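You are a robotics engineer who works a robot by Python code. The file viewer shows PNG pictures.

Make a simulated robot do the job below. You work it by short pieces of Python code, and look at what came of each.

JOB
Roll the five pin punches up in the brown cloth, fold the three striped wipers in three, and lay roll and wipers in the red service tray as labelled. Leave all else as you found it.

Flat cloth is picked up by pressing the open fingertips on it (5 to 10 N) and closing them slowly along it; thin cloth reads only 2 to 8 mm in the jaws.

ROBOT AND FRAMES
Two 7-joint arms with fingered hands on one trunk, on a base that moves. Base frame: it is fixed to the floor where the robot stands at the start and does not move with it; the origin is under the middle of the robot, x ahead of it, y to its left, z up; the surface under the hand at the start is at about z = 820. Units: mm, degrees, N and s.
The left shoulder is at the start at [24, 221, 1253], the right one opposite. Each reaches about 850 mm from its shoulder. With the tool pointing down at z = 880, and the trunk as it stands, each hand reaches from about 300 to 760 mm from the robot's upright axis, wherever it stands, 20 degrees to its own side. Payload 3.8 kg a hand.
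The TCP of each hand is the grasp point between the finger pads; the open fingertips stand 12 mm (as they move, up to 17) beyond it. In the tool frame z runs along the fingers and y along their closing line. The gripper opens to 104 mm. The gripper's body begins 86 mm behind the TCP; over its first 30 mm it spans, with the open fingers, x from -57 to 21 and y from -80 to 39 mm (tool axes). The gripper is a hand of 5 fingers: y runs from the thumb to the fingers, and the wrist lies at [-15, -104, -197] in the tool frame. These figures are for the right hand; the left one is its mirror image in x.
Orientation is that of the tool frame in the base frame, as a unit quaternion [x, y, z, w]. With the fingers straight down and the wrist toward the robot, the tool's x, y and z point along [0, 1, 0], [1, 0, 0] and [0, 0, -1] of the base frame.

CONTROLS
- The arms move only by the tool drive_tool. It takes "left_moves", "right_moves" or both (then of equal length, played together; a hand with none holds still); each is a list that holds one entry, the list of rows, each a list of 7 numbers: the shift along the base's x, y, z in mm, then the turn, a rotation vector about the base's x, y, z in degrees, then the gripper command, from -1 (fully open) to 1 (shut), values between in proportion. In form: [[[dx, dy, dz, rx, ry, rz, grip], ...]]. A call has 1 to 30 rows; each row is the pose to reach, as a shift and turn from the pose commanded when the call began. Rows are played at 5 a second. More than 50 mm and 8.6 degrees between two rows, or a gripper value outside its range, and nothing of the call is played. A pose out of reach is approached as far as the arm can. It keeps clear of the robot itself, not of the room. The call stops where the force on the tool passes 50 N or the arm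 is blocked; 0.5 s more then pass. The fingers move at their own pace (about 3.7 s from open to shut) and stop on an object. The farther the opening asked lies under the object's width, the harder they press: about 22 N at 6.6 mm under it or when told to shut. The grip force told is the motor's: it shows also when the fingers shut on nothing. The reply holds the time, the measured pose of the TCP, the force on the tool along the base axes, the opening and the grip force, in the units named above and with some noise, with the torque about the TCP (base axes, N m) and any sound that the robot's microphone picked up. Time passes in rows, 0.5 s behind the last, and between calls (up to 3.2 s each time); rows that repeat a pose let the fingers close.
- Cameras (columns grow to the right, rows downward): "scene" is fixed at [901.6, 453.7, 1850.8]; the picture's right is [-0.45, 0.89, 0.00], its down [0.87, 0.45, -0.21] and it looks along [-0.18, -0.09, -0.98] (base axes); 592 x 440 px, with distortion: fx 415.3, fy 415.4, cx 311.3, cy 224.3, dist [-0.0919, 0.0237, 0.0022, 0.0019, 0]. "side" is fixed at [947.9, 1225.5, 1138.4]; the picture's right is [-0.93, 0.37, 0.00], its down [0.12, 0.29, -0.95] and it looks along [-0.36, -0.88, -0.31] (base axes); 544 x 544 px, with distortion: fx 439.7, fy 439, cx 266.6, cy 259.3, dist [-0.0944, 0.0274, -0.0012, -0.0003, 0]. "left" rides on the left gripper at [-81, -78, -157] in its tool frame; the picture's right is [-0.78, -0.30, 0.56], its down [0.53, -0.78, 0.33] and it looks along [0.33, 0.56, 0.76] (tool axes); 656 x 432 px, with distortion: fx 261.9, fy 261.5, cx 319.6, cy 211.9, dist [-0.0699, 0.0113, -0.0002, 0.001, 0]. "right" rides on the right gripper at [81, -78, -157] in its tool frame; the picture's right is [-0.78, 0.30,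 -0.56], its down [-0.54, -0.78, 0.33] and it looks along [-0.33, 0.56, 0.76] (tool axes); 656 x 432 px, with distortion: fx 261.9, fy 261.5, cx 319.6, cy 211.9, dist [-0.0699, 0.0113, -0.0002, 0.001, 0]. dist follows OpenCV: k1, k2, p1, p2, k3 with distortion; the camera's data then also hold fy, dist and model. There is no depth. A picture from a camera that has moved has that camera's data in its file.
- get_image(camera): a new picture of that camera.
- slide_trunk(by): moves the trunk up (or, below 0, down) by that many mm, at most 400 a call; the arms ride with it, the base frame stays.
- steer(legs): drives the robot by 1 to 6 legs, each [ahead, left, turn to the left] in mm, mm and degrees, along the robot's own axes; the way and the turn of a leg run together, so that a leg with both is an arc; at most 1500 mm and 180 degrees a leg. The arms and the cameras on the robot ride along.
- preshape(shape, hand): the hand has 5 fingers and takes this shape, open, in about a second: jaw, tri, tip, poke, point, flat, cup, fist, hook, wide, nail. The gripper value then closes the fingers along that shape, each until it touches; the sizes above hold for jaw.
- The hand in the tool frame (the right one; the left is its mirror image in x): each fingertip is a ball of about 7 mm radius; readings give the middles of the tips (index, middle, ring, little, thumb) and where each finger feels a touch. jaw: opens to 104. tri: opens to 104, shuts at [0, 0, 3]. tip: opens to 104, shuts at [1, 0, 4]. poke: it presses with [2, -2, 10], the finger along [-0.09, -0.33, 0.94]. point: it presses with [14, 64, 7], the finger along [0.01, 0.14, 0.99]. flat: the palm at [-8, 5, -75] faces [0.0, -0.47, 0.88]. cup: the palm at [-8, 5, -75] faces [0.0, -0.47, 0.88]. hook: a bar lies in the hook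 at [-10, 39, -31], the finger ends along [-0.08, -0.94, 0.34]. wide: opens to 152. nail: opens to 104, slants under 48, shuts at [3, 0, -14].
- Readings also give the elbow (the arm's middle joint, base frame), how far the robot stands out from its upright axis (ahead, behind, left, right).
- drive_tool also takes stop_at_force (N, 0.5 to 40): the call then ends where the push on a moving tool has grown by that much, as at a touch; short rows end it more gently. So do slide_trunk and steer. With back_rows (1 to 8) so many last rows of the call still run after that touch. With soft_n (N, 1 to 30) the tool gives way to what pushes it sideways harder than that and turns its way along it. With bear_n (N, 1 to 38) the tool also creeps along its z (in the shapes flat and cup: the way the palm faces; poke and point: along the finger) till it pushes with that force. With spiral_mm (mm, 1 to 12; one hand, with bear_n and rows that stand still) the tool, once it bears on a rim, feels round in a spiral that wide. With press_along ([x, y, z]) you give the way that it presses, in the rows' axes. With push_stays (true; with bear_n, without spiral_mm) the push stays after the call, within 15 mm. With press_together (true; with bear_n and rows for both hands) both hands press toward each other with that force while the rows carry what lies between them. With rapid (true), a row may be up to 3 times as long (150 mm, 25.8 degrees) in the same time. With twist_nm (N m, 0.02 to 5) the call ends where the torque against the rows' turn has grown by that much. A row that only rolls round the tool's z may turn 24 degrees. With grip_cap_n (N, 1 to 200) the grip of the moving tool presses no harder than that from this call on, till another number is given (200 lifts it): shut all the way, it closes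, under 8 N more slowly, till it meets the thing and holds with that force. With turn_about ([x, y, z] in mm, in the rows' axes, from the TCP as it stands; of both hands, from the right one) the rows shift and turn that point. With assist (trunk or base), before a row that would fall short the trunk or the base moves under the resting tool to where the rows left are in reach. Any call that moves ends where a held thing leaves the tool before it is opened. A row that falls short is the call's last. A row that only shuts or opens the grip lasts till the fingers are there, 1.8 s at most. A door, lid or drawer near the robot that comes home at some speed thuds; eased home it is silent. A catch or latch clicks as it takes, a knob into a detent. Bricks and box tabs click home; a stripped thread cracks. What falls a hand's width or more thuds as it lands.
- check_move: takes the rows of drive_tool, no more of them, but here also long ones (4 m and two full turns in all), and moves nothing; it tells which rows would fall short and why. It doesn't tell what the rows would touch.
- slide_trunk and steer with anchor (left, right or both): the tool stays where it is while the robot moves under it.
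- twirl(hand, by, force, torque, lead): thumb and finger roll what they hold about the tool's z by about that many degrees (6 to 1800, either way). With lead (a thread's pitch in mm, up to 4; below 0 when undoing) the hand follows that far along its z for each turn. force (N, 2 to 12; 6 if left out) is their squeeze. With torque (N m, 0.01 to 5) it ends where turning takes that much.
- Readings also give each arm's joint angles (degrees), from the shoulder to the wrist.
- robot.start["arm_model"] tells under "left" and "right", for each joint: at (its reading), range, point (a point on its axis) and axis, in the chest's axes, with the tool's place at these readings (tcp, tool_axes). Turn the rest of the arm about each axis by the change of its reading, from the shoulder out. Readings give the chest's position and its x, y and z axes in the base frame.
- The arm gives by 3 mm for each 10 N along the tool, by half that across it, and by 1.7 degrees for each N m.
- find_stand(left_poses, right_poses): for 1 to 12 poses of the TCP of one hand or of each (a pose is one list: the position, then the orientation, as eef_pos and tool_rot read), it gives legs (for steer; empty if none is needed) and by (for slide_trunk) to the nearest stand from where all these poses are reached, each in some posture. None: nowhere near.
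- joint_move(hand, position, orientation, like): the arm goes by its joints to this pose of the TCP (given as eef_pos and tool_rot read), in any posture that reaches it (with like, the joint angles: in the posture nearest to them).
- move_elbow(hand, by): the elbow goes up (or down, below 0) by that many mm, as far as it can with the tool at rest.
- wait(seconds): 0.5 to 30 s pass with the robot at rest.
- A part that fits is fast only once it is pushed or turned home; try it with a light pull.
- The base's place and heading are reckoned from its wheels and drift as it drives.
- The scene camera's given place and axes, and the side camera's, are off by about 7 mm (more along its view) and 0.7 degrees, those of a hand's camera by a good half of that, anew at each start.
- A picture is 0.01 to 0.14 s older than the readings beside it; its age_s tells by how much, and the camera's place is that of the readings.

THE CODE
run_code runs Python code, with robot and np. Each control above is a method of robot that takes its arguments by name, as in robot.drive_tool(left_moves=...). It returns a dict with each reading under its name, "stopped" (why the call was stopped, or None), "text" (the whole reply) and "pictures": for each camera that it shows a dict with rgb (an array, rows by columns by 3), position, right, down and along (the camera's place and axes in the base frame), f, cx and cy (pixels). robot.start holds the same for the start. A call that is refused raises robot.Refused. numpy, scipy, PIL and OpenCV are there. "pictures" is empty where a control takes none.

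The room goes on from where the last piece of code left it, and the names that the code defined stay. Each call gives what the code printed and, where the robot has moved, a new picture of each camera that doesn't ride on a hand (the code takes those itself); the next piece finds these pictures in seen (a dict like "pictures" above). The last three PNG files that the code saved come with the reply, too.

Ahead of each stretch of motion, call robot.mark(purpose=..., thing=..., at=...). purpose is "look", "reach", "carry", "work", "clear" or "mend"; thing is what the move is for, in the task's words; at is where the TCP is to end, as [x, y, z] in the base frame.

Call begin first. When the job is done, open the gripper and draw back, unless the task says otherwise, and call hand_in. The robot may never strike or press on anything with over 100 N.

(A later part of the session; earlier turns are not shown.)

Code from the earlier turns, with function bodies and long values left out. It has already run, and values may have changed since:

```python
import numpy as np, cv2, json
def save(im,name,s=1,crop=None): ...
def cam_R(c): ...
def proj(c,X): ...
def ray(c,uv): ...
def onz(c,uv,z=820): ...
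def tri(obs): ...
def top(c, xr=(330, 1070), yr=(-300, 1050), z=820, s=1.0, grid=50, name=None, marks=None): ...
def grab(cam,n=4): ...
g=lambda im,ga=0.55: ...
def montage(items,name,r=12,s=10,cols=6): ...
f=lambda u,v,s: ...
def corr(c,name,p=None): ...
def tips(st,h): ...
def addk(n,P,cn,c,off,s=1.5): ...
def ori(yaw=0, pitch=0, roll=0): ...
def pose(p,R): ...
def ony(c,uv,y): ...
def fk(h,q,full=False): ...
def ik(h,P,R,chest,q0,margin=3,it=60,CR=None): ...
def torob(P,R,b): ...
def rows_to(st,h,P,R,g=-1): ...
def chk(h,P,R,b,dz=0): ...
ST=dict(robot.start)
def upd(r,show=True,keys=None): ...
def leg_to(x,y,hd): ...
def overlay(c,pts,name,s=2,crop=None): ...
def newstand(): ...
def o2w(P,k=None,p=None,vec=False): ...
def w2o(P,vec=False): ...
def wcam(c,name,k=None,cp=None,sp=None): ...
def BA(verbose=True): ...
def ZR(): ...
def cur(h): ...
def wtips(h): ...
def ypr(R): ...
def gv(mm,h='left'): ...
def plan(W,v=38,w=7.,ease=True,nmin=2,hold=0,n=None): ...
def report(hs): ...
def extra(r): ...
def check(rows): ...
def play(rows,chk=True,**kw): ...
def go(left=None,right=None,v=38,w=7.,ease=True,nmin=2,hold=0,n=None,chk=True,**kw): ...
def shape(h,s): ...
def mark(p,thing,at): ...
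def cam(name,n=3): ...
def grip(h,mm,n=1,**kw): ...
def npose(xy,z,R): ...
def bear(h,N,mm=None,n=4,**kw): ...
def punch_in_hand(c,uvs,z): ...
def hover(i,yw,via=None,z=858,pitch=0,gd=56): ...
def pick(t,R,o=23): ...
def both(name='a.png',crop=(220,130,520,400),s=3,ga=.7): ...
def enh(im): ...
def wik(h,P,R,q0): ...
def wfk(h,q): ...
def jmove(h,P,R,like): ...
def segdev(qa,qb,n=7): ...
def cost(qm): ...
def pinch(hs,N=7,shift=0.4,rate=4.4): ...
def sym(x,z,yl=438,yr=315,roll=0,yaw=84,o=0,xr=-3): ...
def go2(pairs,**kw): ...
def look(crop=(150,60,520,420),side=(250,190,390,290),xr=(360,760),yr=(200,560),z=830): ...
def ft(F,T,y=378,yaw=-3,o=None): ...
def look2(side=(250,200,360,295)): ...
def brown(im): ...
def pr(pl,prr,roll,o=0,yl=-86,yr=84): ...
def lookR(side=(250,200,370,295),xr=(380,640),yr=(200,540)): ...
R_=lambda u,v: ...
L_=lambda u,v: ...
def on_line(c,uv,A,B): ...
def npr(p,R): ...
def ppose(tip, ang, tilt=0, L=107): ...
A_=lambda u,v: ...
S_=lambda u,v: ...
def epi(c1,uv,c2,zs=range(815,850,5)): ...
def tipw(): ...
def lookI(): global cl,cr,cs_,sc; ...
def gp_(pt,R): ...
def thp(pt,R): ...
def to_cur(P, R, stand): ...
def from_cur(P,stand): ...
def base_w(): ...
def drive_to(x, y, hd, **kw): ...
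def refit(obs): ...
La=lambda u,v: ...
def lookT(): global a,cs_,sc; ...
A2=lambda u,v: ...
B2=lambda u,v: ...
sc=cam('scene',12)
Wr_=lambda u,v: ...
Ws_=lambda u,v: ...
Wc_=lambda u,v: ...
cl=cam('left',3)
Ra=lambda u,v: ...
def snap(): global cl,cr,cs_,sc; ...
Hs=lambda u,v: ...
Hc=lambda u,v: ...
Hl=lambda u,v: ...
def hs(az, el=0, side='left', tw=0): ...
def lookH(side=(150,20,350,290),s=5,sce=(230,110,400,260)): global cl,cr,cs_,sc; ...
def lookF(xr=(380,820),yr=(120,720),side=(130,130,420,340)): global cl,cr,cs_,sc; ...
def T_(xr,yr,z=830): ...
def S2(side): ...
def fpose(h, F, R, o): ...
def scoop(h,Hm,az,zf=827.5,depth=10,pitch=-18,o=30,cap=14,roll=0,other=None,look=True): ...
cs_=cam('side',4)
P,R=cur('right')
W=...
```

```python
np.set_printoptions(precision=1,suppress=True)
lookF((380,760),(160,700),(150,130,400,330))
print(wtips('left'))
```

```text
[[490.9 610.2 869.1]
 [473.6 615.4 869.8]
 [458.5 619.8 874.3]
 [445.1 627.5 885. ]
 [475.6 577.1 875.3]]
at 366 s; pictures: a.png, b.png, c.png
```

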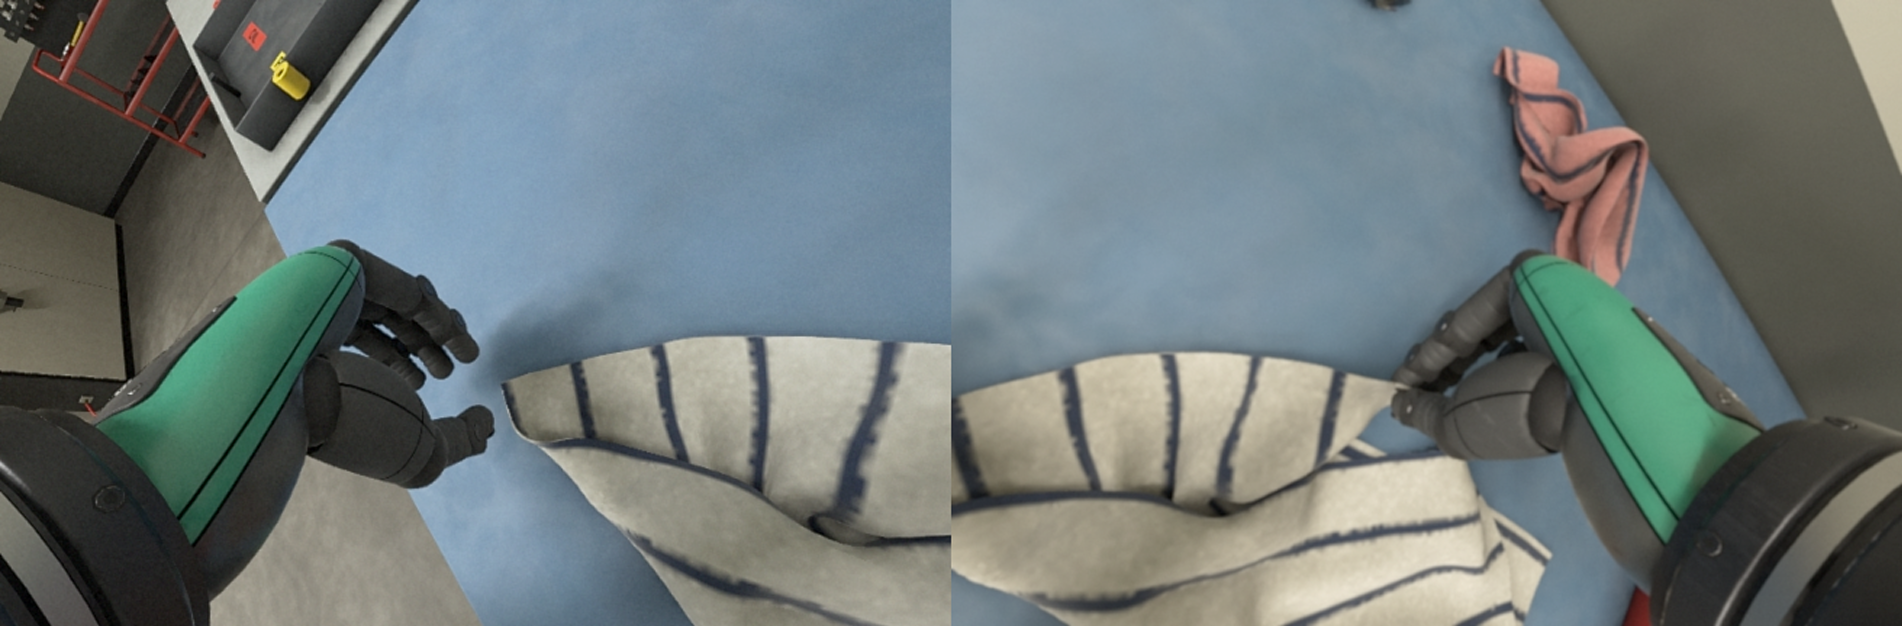

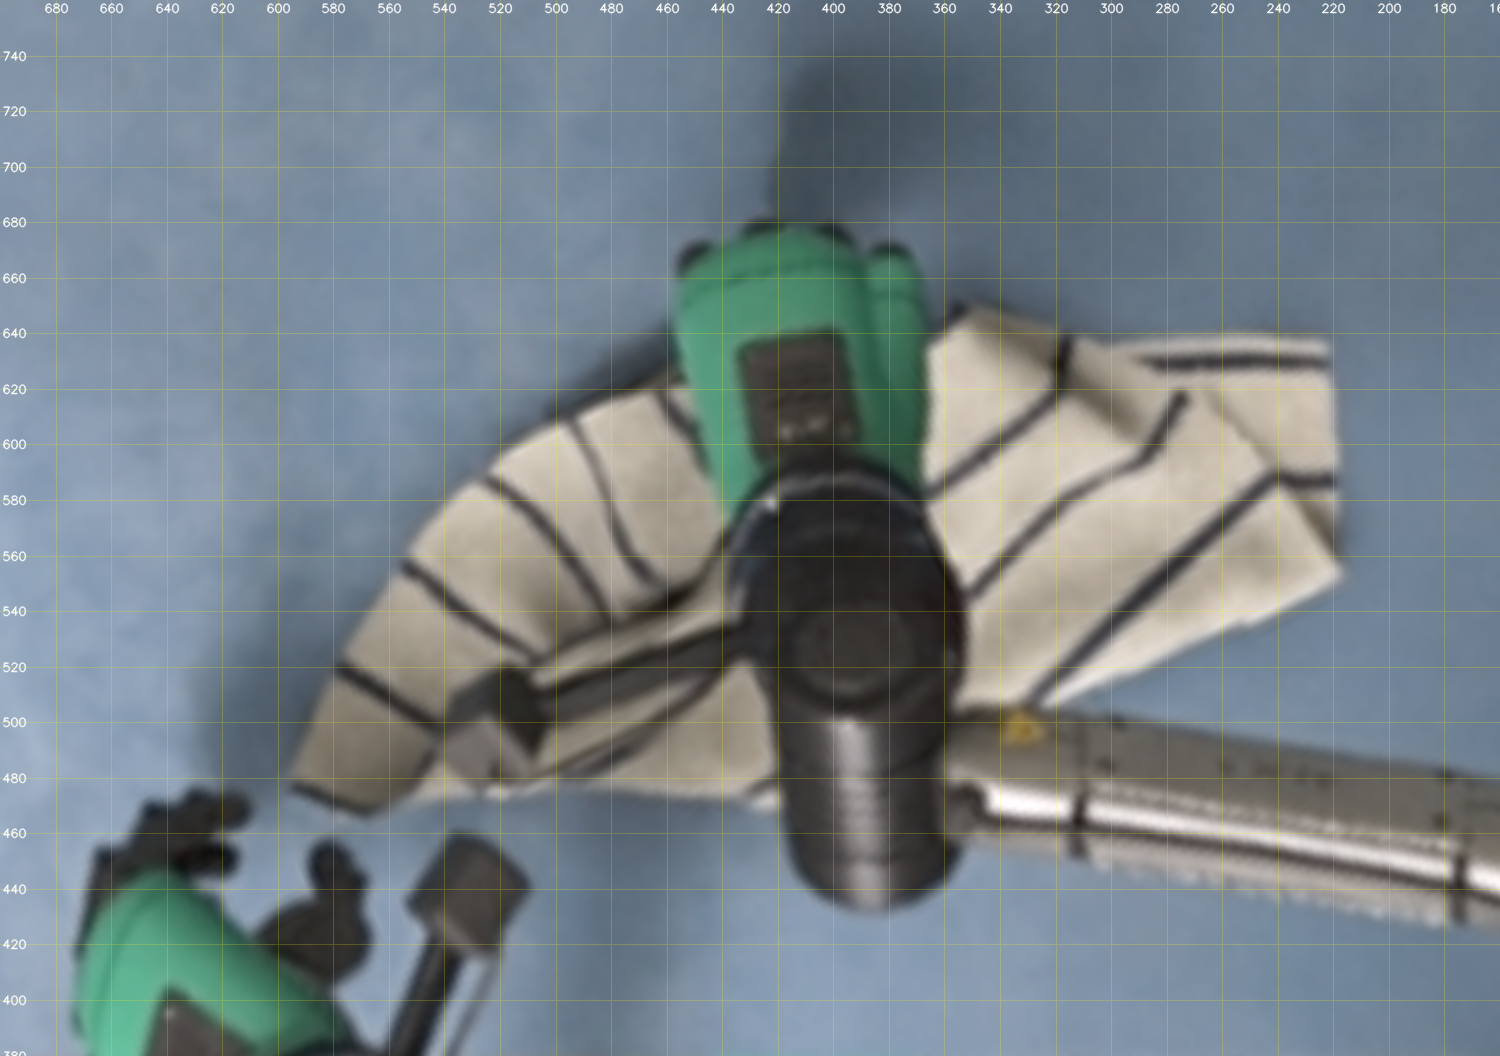

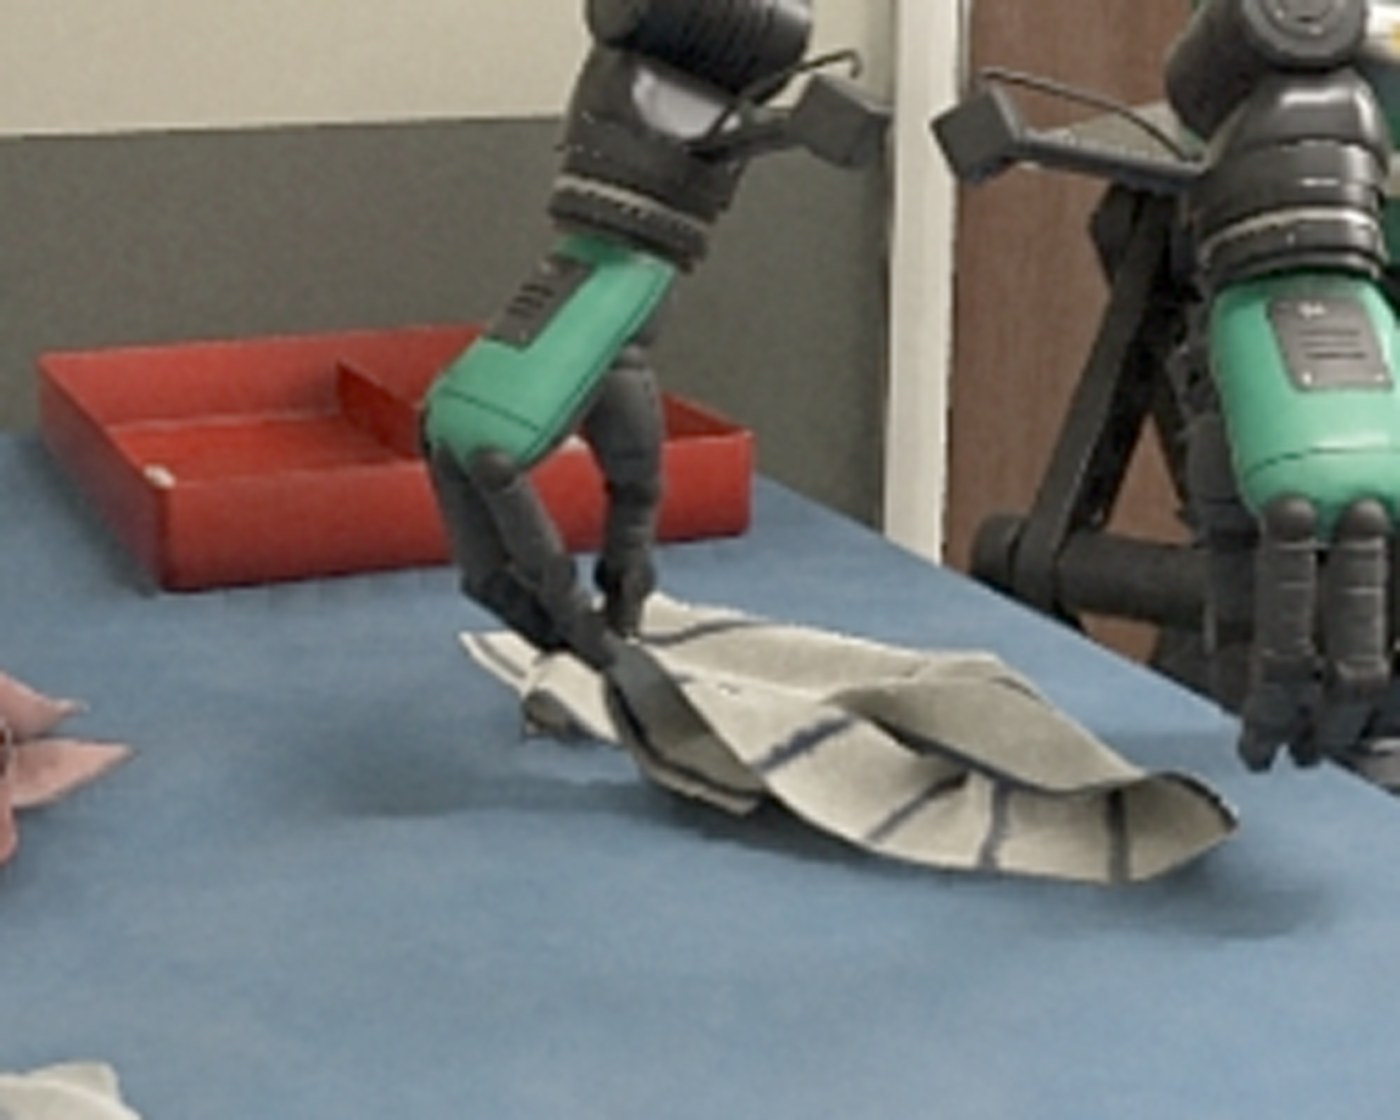

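```python
K,e=tri([(cl,A2(502,384)),(sc,T_((380,760),(160,700))(292,790)),(cs_,S2((150,130,400,330))(1238,828))]); print(K,e)
def camp(h,P,R): return np.array(P)+R.apply([-81 if h=='left' else 81,-78,-157])
pr=camp('right',*cur('right')); print(pr, camp('left',*cur('left')))
for az in (75,82,90,100):
  for pitch in (-18,-12):
    R=ori(az,pitch); n_=np.array([np.cos(np.radians(az)),np.sin(np.radians(az)),0]); H=np.array([485,593,826.])
    P=fpose('left',H-12*n_,R,0); P1=fpose('left',H-12*n_,R,30)
    print(az,pitch,P1,np.linalg.norm(camp('left',P1,R)-pr),check(plan({'left':[(P1,R,30)]}))[:150])
```

```text
[481.3 594.8 839.7] [array([-0.2,  2.3]), array([0.2, 0.8]), array([ 0.1, -0.3])]
[ 598.9  505.6 1049.9] [ 545.1  521.5 1042.3]
75 -18 [476.8 562.4 836.6] 65.31790791479662 every row is in reach
75 -12 [476.5 561.4 834.5] 72.17737242297012 every row is in reach
82 -18 [480.6 561.6 836.6] 60.86487384884581 every row is in reach
82 -12 [480.5 560.6 834.5] 63.63467202314537 every row is in reach
90 -18 [485.  561.3 836.6] 59.83459118417908 every row is in reach
90 -12 [485.  560.3 834.5] 57.36512955286923 every row is in reach
100 -18 [490.5 561.8 836.6] 64.83453208761594 every row is in reach
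100 -12 [490.7 560.8 834.5] 56.687501202940496 every row is in reach
at 366 s; pictures: scene, side
```

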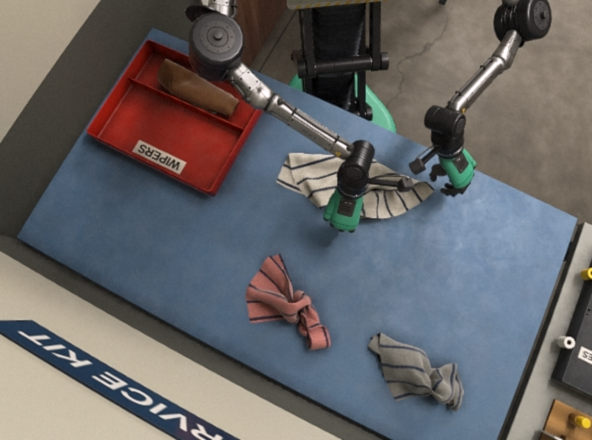

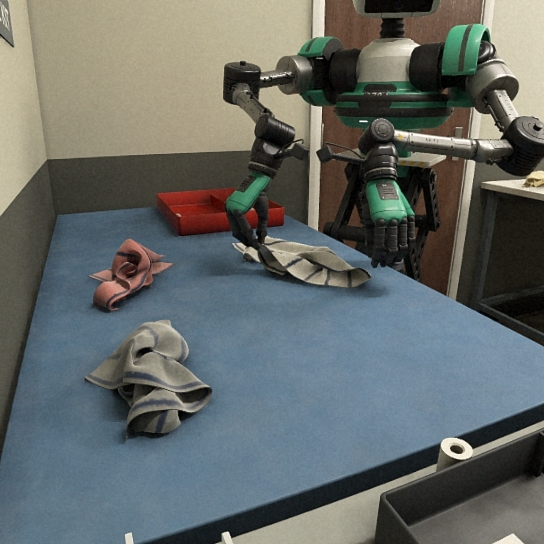

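```python
az=85;R=ori(az,-18); n_=np.array([np.cos(np.radians(az)),np.sin(np.radians(az)),0]); H=np.array([486,593,826.]); o=26
Pr,Rr=cur('right'); Rr2=ori(0,-17)
print(camp('right',Pr,Rr2), np.linalg.norm(camp('left',fpose('left',H-12*n_,R,o),R)-camp('right',Pr,Rr2)))
mark('reach','white wiper corner',fpose('left',H-12*n_,R,0))
go(left=[(fpose('left',H+17*n_+[0,0,22],R,o),R,o),(fpose('left',H+14*n_,R,o),R,o),(fpose('left',H-11*n_,R,o),R,o)],right=[(Pr,Rr2,None),(None,None,None),(None,None,None)],v=9,w=5)
print(wtips('left'))
lookF((380,760),(160,700),(150,130,400,330))
```

```text
[ 619.1  513.  1051.1] 73.00456276720821
  > left joints allow a turn about the tool's z of: [170.0, -80.0]
  > right joints allow a turn about the tool's z of: [40.0, -110.0]
left W [482.9 564.5 836.2] ypr [ 84.7 -17.8  -0.1] F [-0.4, 0.1, 0.0] open 25.9 gf 0.1 q [41, 29, -53, 90, 28, -96, 95] elb [ 132.  565. 1055.]
right W [647.7 431.6 877.9] ypr [  0.1 -17.1  -0.2] F [0.6, 0.1, -0.1] open 0.0 gf 14.0 q [84, 16, -104, 69, 67, -72, 93] elb [ 560.  106. 1202.]
[[490.6 581.5 826.6]
 [473.8 583.7 826.2]
 [458.2 585.9 829.5]
 [441.7 593.5 840.8]
 [481.5 543.4 839.3]]
at 369 s; pictures: scene, side, a.png, b.png, c.png
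```

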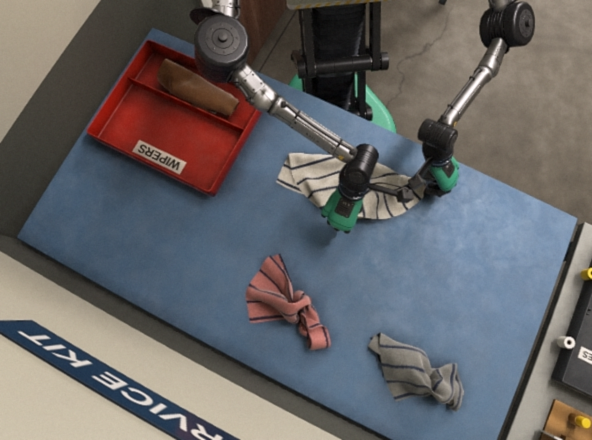

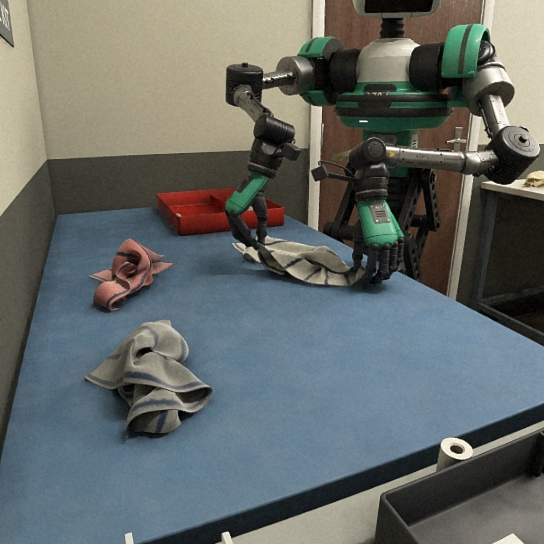

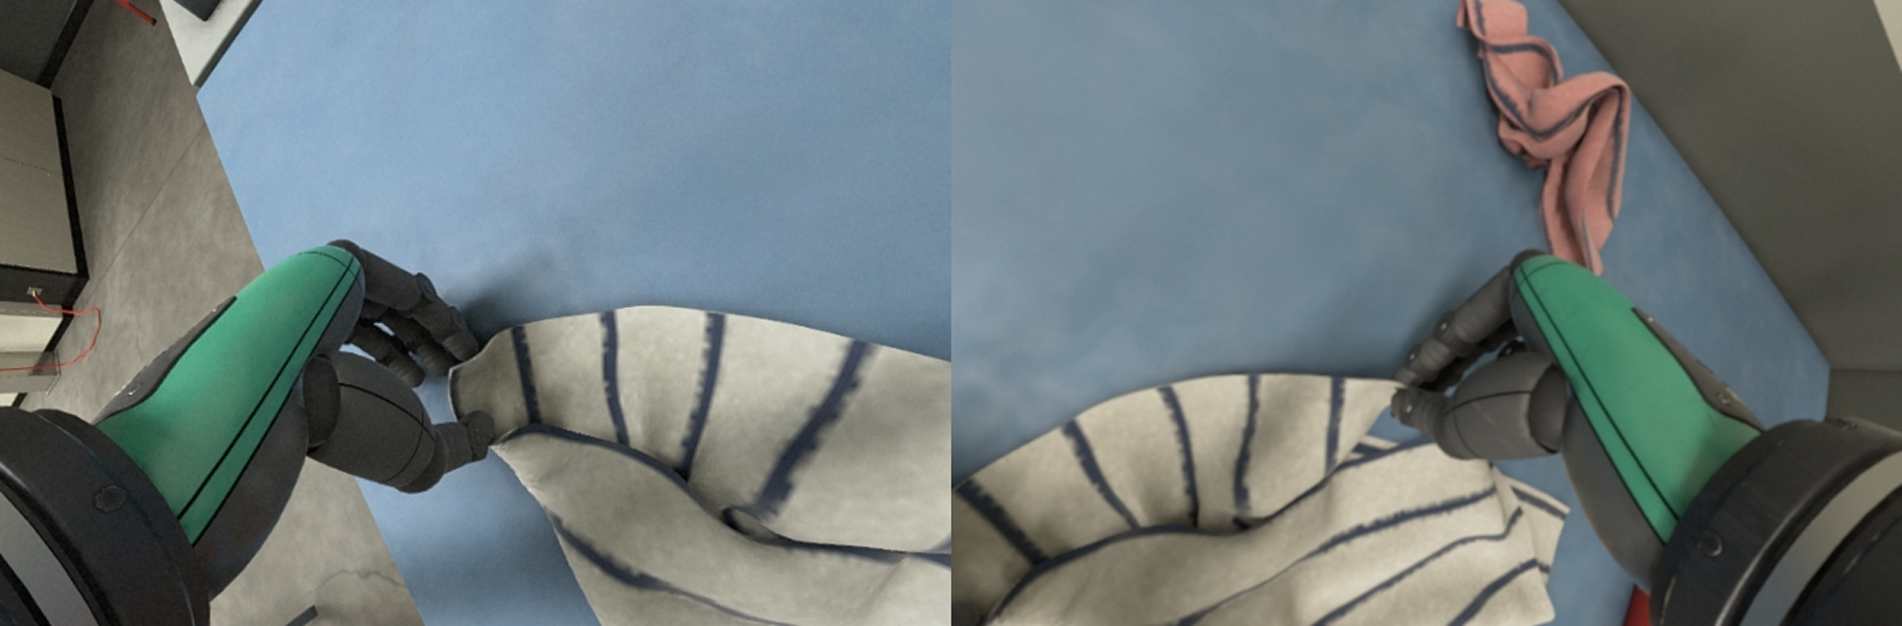

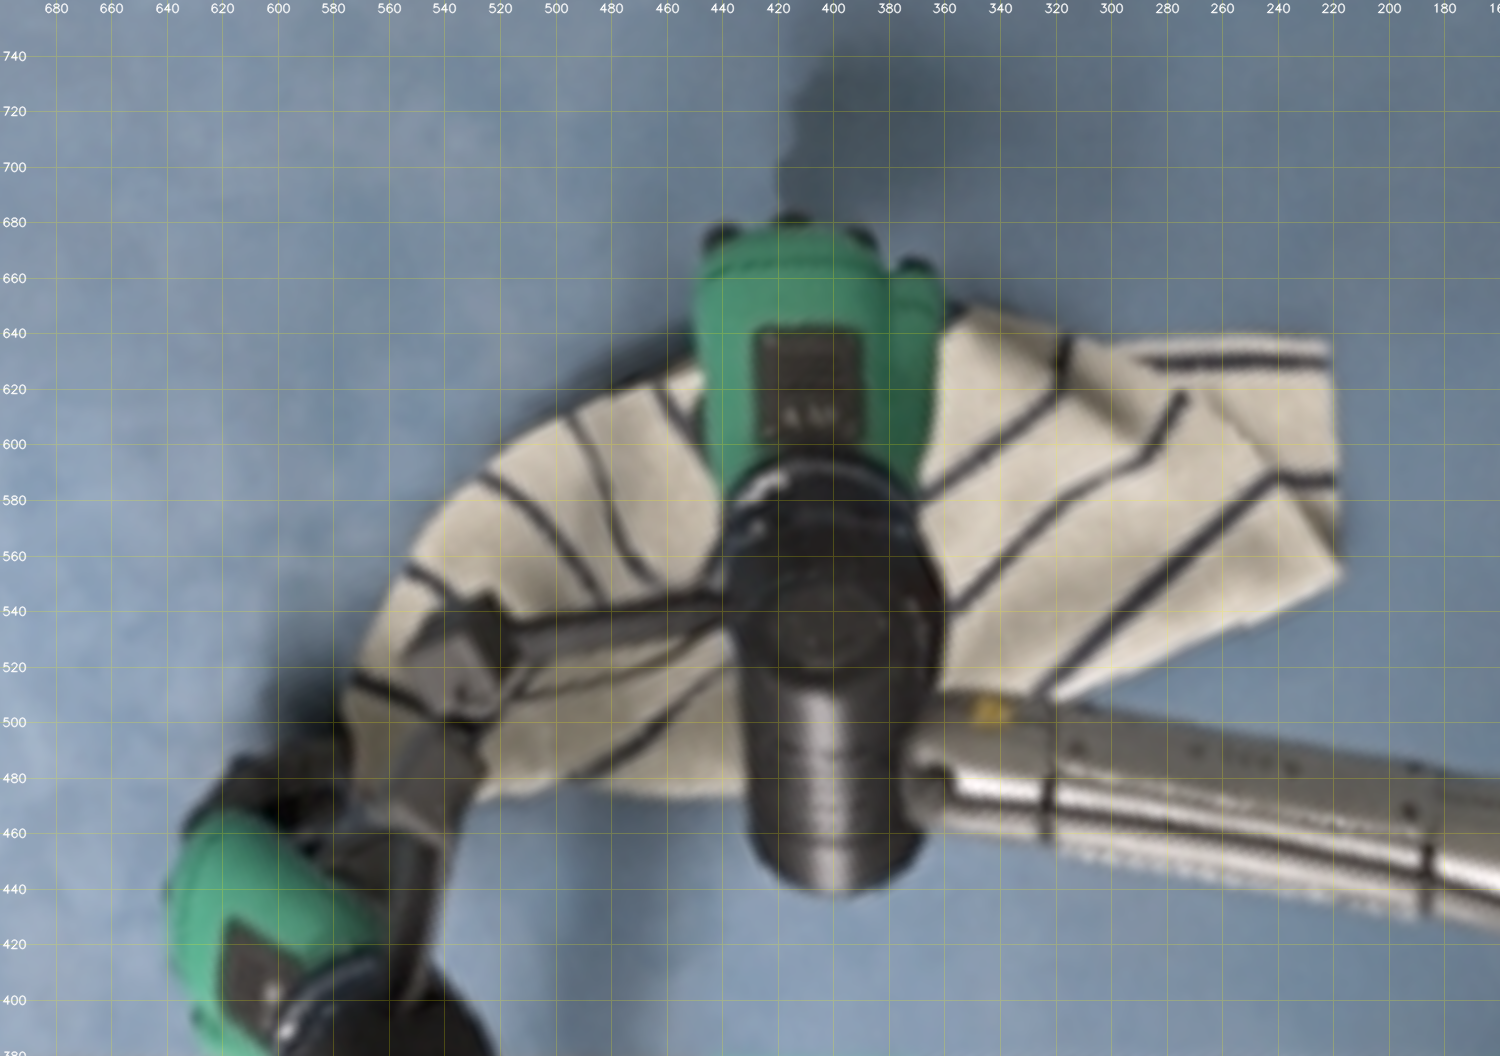

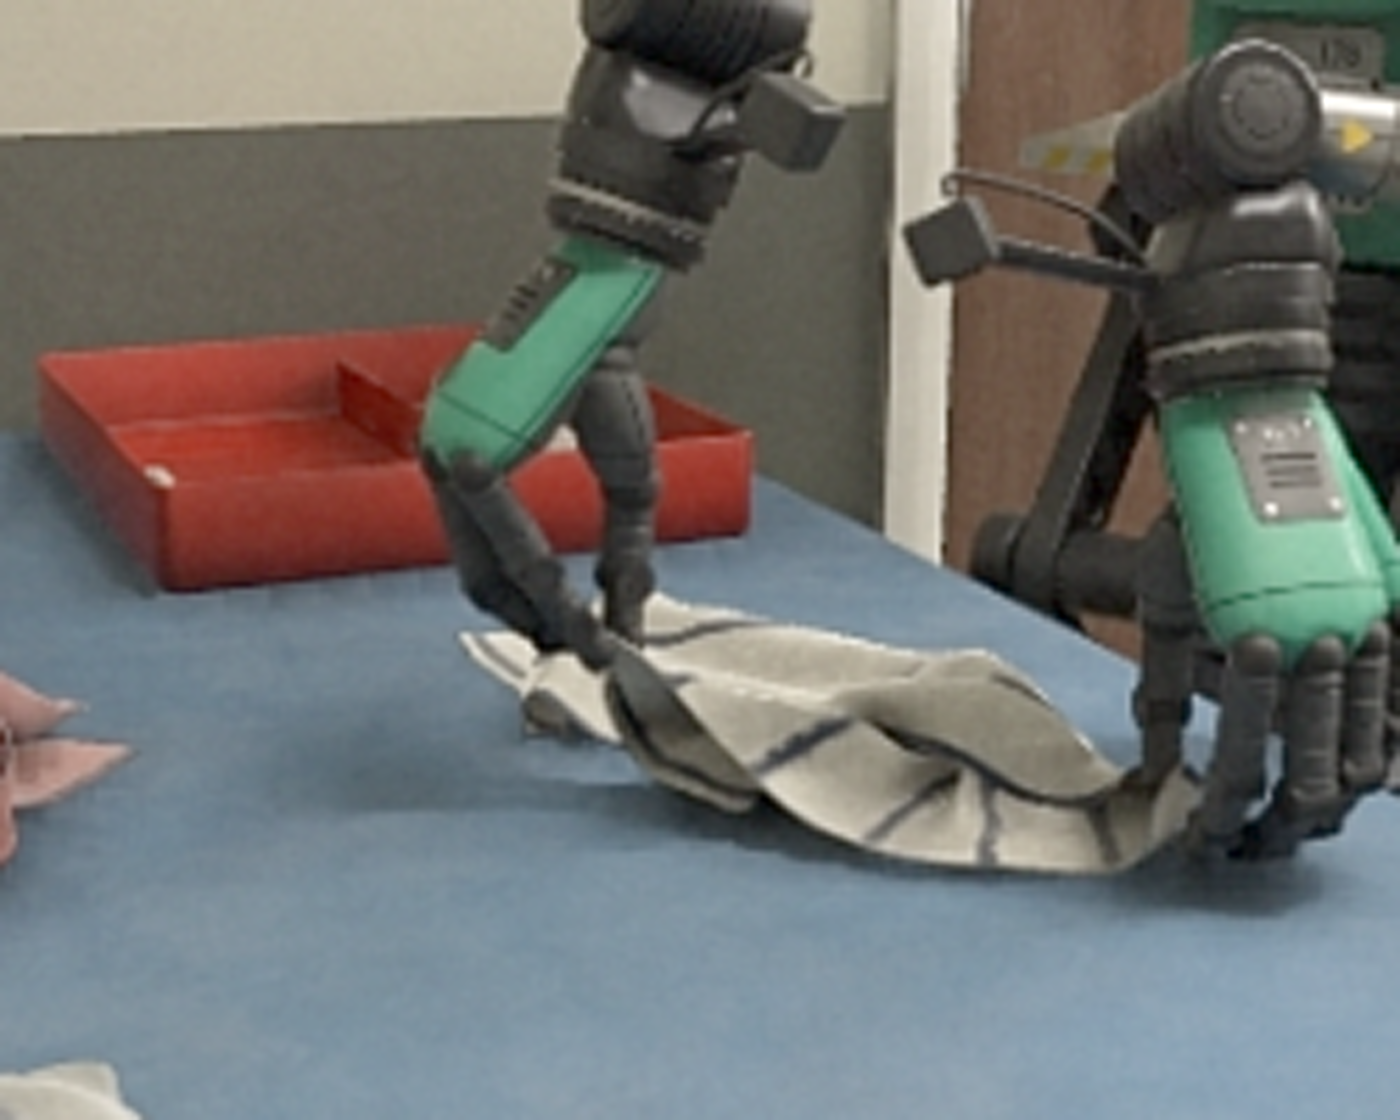

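```python
cl=cam('left',4)
t=wtips('left')
overlay(dict(cl,rgb=g(cl['rgb'],.65)),{'i':t[0],'m':t[1],'r':t[2],'t':t[4]},'a.png',8,crop=(260,200,400,330))
save(g(cam('side',5)['rgb'],.6),'c.png',16,crop=(330,240,410,300))
```

```text
at 369 s; pictures: a.png, c.png
```

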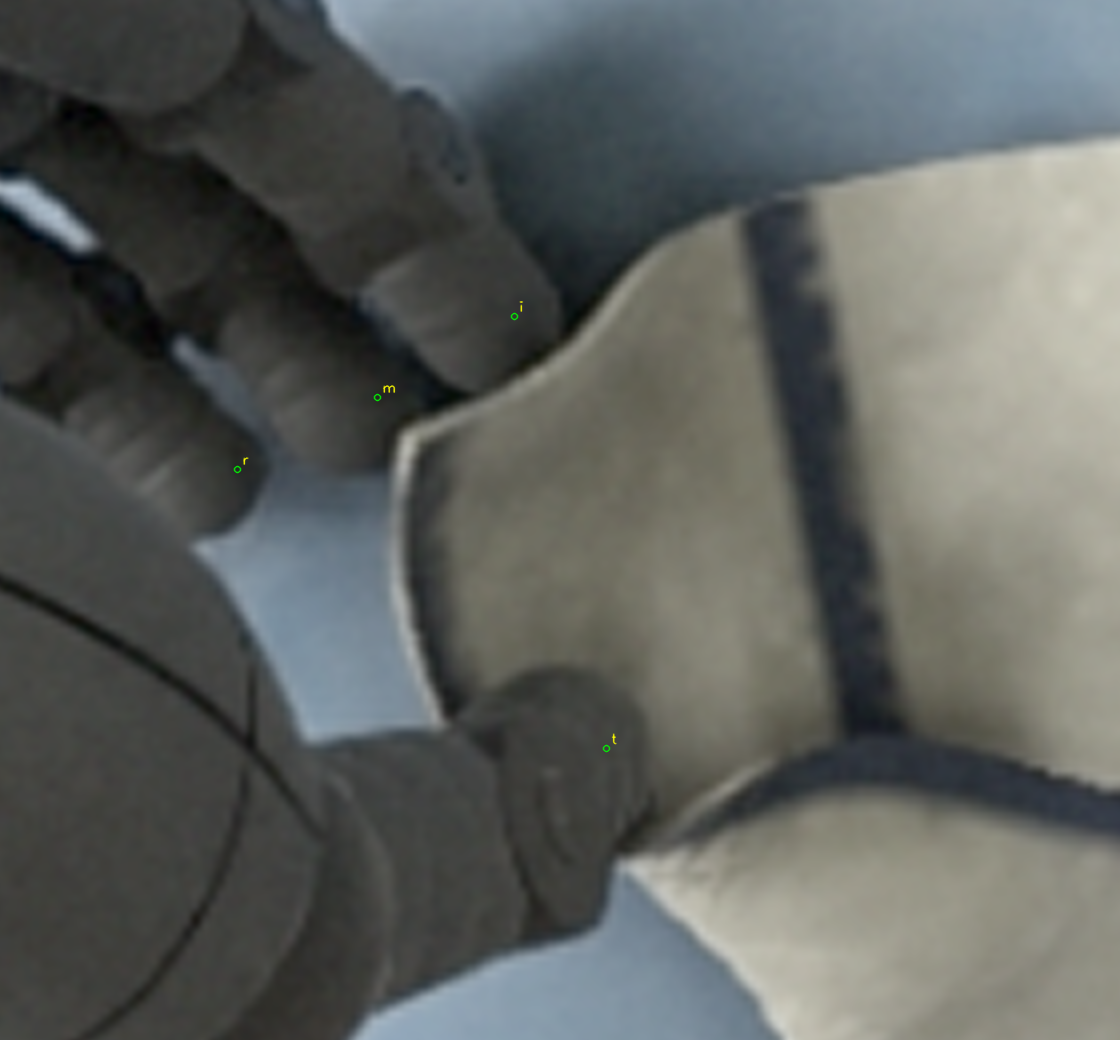

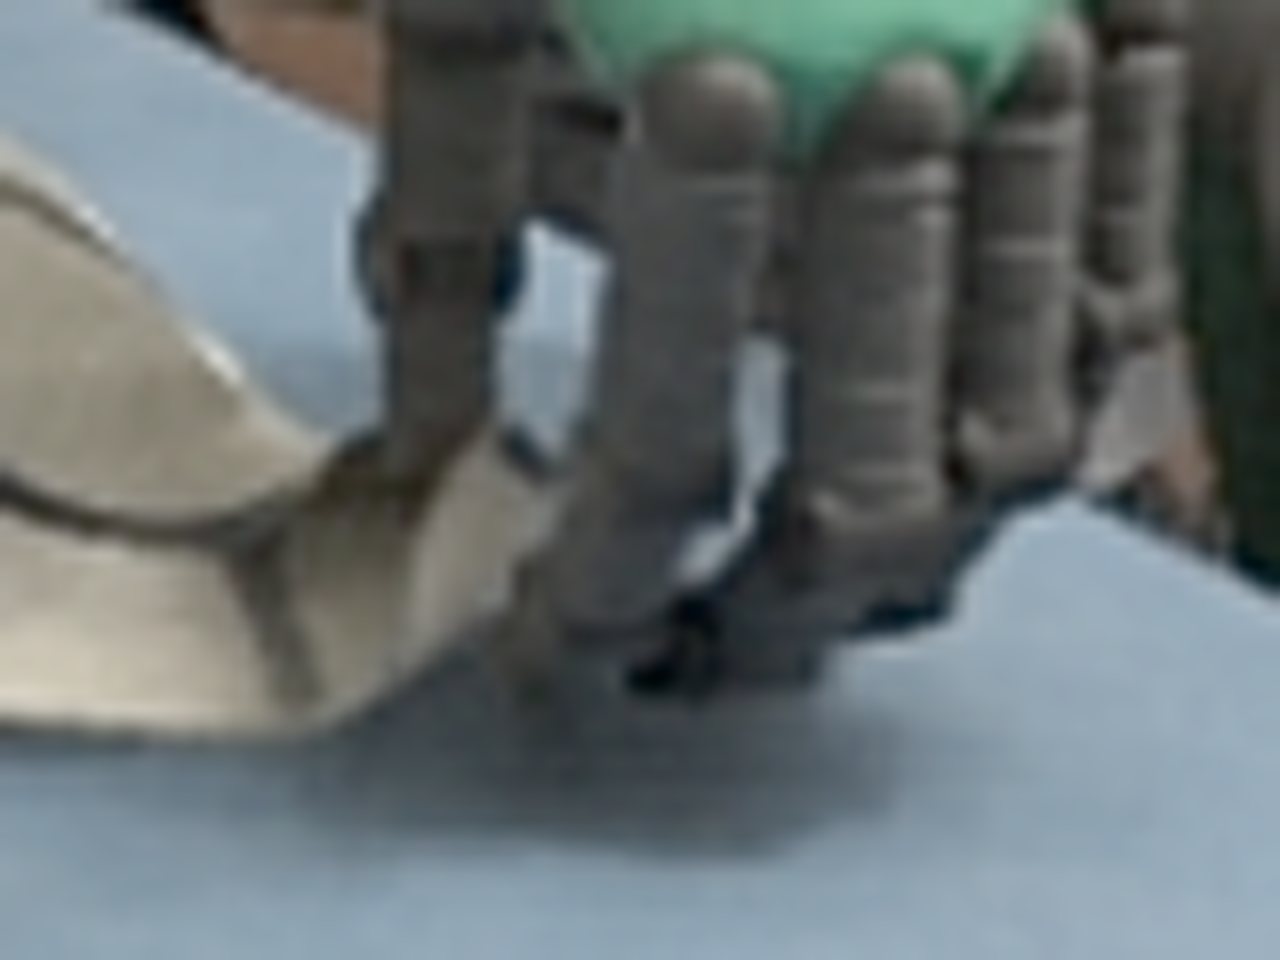

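```python
cs_=cam('side',5)
Z=lambda u,v:(260+(u+.5)/8-.5,200+(v+.5)/8-.5)
for n_,uv in dict(K=(405,435),hem1=(560,350),hem2=(670,240),s2=(770,200),le1=(395,570),le2=(440,720),curl=(620,855)).items():
    print(n_,[ (onz(cl,Z(*uv),z), np.round((proj(cs_,onz(cl,Z(*uv),z))-[330,240]+.5)*16).astype(int).tolist()) for z in (822,830,838,846)])
print([np.round((proj(cs_,p)-[330,240]+.5)*16) for p in t])
```

```text
K [(array([472.3, 580. , 822. ]), [640, 689]), (array([476.1, 578. , 830. ]), [609, 626]), (array([480. , 576.1, 838. ]), [577, 563]), (array([483.8, 574.1, 846. ]), [546, 499])]
hem1 [(array([491. , 577.3, 822. ]), [496, 703]), (array([494. , 575.5, 830. ]), [470, 639]), (array([497.1, 573.6, 838. ]), [445, 575]), (array([500.1, 571.8, 846. ]), [419, 510])]
hem2 [(array([506.3, 579.3, 822. ]), [396, 728]), (array([508.6, 577.3, 830. ]), [374, 662]), (array([511. , 575.4, 838. ]), [353, 596]), (array([513.4, 573.5, 846. ]), [331, 530])]
s2 [(array([516.4, 576.5, 822. ]), [310, 732]), (array([518.3, 574.7, 830. ]), [292, 666]), (array([520.2, 572.9, 838. ]), [274, 600]), (array([522.2, 571.1, 846. ]), [256, 533])]
le1 [(array([463.7, 569.8, 822. ]), [650, 650]), (array([467.9, 568.2, 830. ]), [619, 590]), (array([472.1, 566.7, 838. ]), [588, 529]), (array([476.3, 565.2, 846. ]), [556, 467])]
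le2 [(array([459.5, 555.2, 822. ]), [611, 606]), (array([463.9, 554.3, 830. ]), [582, 548]), (array([468.3, 553.5, 838. ]), [552, 490]), (array([472.7, 552.6, 846. ]), [523, 431])]
curl [(array([468.6, 535.5, 822. ]), [460, 564]), (array([472.7, 535.4, 830. ]), [437, 508]), (array([476.7, 535.4, 838. ]), [414, 452]), (array([480.7, 535.4, 846. ]), [391, 396])]
[array([521., 679.]), array([650., 669.]), array([771., 631.]), array([930., 545.]), array([417., 467.])]
at 369 s; pictures: none, as the robot has not moved
```

```python
R1=ori(116,-18)
F1=np.array([480,575,826.]); F2=np.array([481.5,572,828.5])
print(np.linalg.norm(camp('left',fpose('left',F1,R1,16),R1)-camp('right',*cur('right'))))
mark('reach','white wiper corner',fpose('left',F2,R1,0))
go(left=[(fpose('left',F1,R1,16),R1,16),(fpose('left',F2,R1,0),R1,0)],v=2.5,w=5,ease=False,hold=3,grip_cap_n=14)
print(ST['left_fingertips'])
cl=cam('left',4); t=wtips('left')
overlay(dict(cl,rgb=g(cl['rgb'],.65)),{'i':t[0],'m':t[1],'r':t[2],'t':t[4]},'a.png',8,crop=(260,200,400,330))
save(g(cam('side',5)['rgb'],.6),'c.png',16,crop=(330,240,410,300))
```

```text
90.48228360164931
  > left joints allow a turn about the tool's z of: [110.0, -70.0]
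  > stopped in row 9 (left hand): the held thing left the tool; the commanded pose is now the measured one
STOPPED stopped in row 9 (left hand): the held thing left the tool; the commanded pose is now the measured one
left W [483.9 566.9 834.3] ypr [116.3 -17.9  -0. ] F [-0.1, -0.2, 0.2] open 10.1 gf 0.1 q [40, 22, -48, 84, 25, -106, 121] elb [ 154.  543. 1043.]
[[-6.4, 11.0, 3.1], [11.5, 11.1, 4.0], [26.9, 8.6, 0.1], [43.3, 10.1, -12.6], [-0.1, -7.9, 0.8]]
at 373 s; pictures: scene, side, a.png, c.png
```

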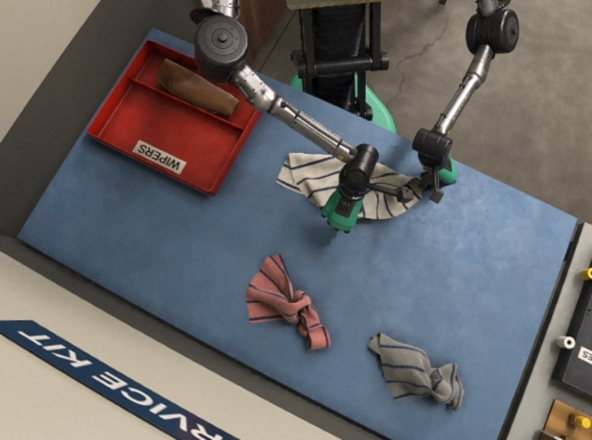

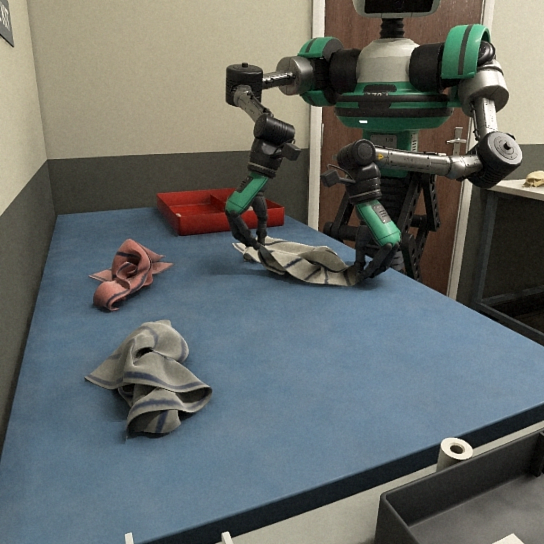

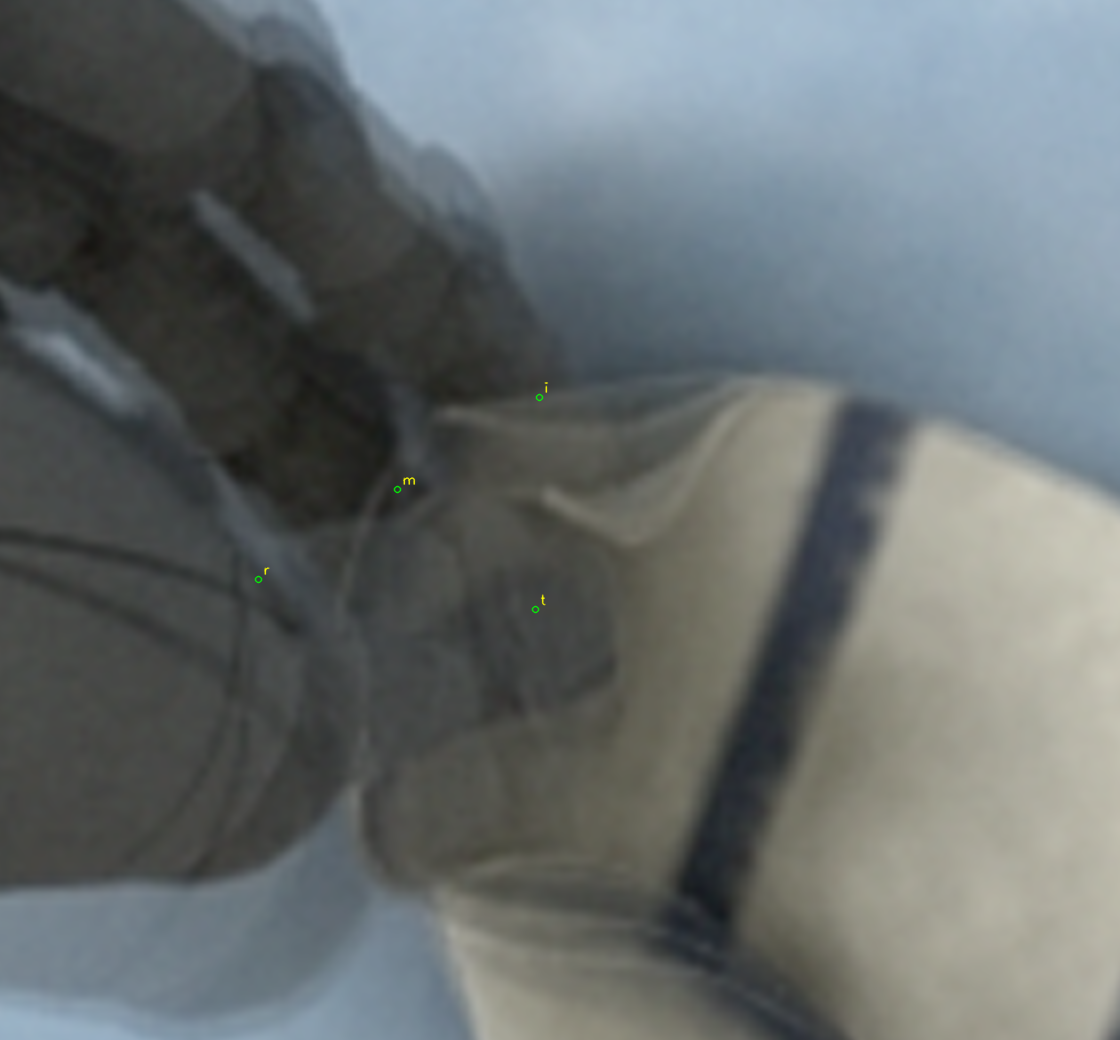

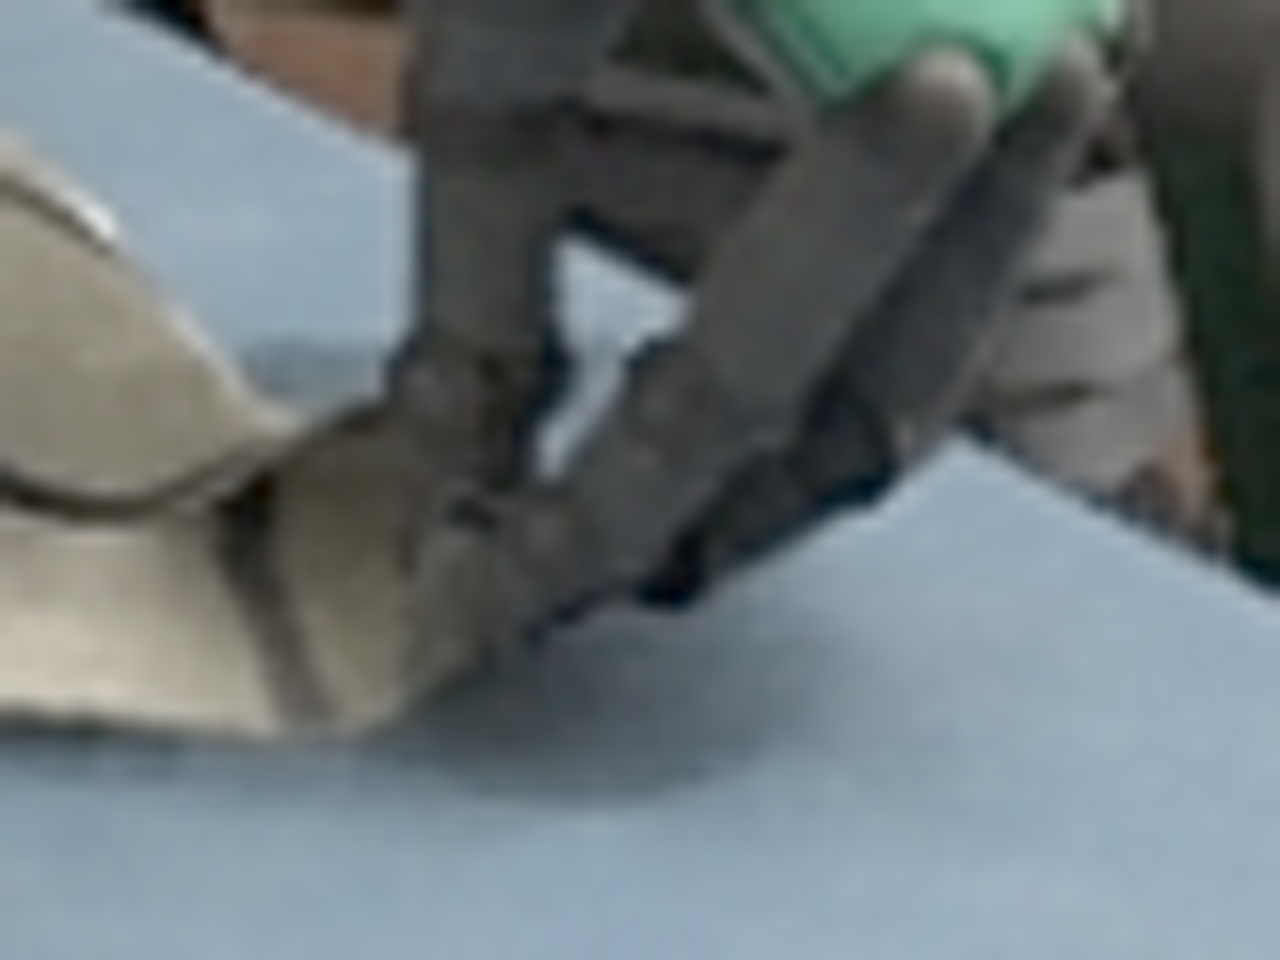

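```python
cl=cam('left',3); t=wtips('left'); report(['left','right'])
overlay(dict(cl,rgb=g(cl['rgb'],.65)),{'i':t[0],'m':t[1],'r':t[2],'t':t[4]},'a.png',8,crop=(260,200,400,330))
save(g(cam('side',5)['rgb'],.6),'c.png',16,crop=(330,240,410,300))
print(robot.get_image(camera='left')['text'])
```

```text
left W [483.9 566.9 834.3] ypr [116.3 -17.9  -0. ] F [-0.1, -0.2, 0.2] open 10.1 gf 0.1 q [40, 22, -48, 84, 25, -106, 121] elb [ 154.  543. 1043.]
right W [647.6 431.6 878. ] ypr [  0.1 -17.1  -0.2] F [0.5, 0.1, 0.0] open 0.0 gf 13.9 q [84, 16, -104, 69, 67, -72, 93] elb [ 560.  106. 1202.]
taken
at 373 s; pictures: a.png, c.png
```

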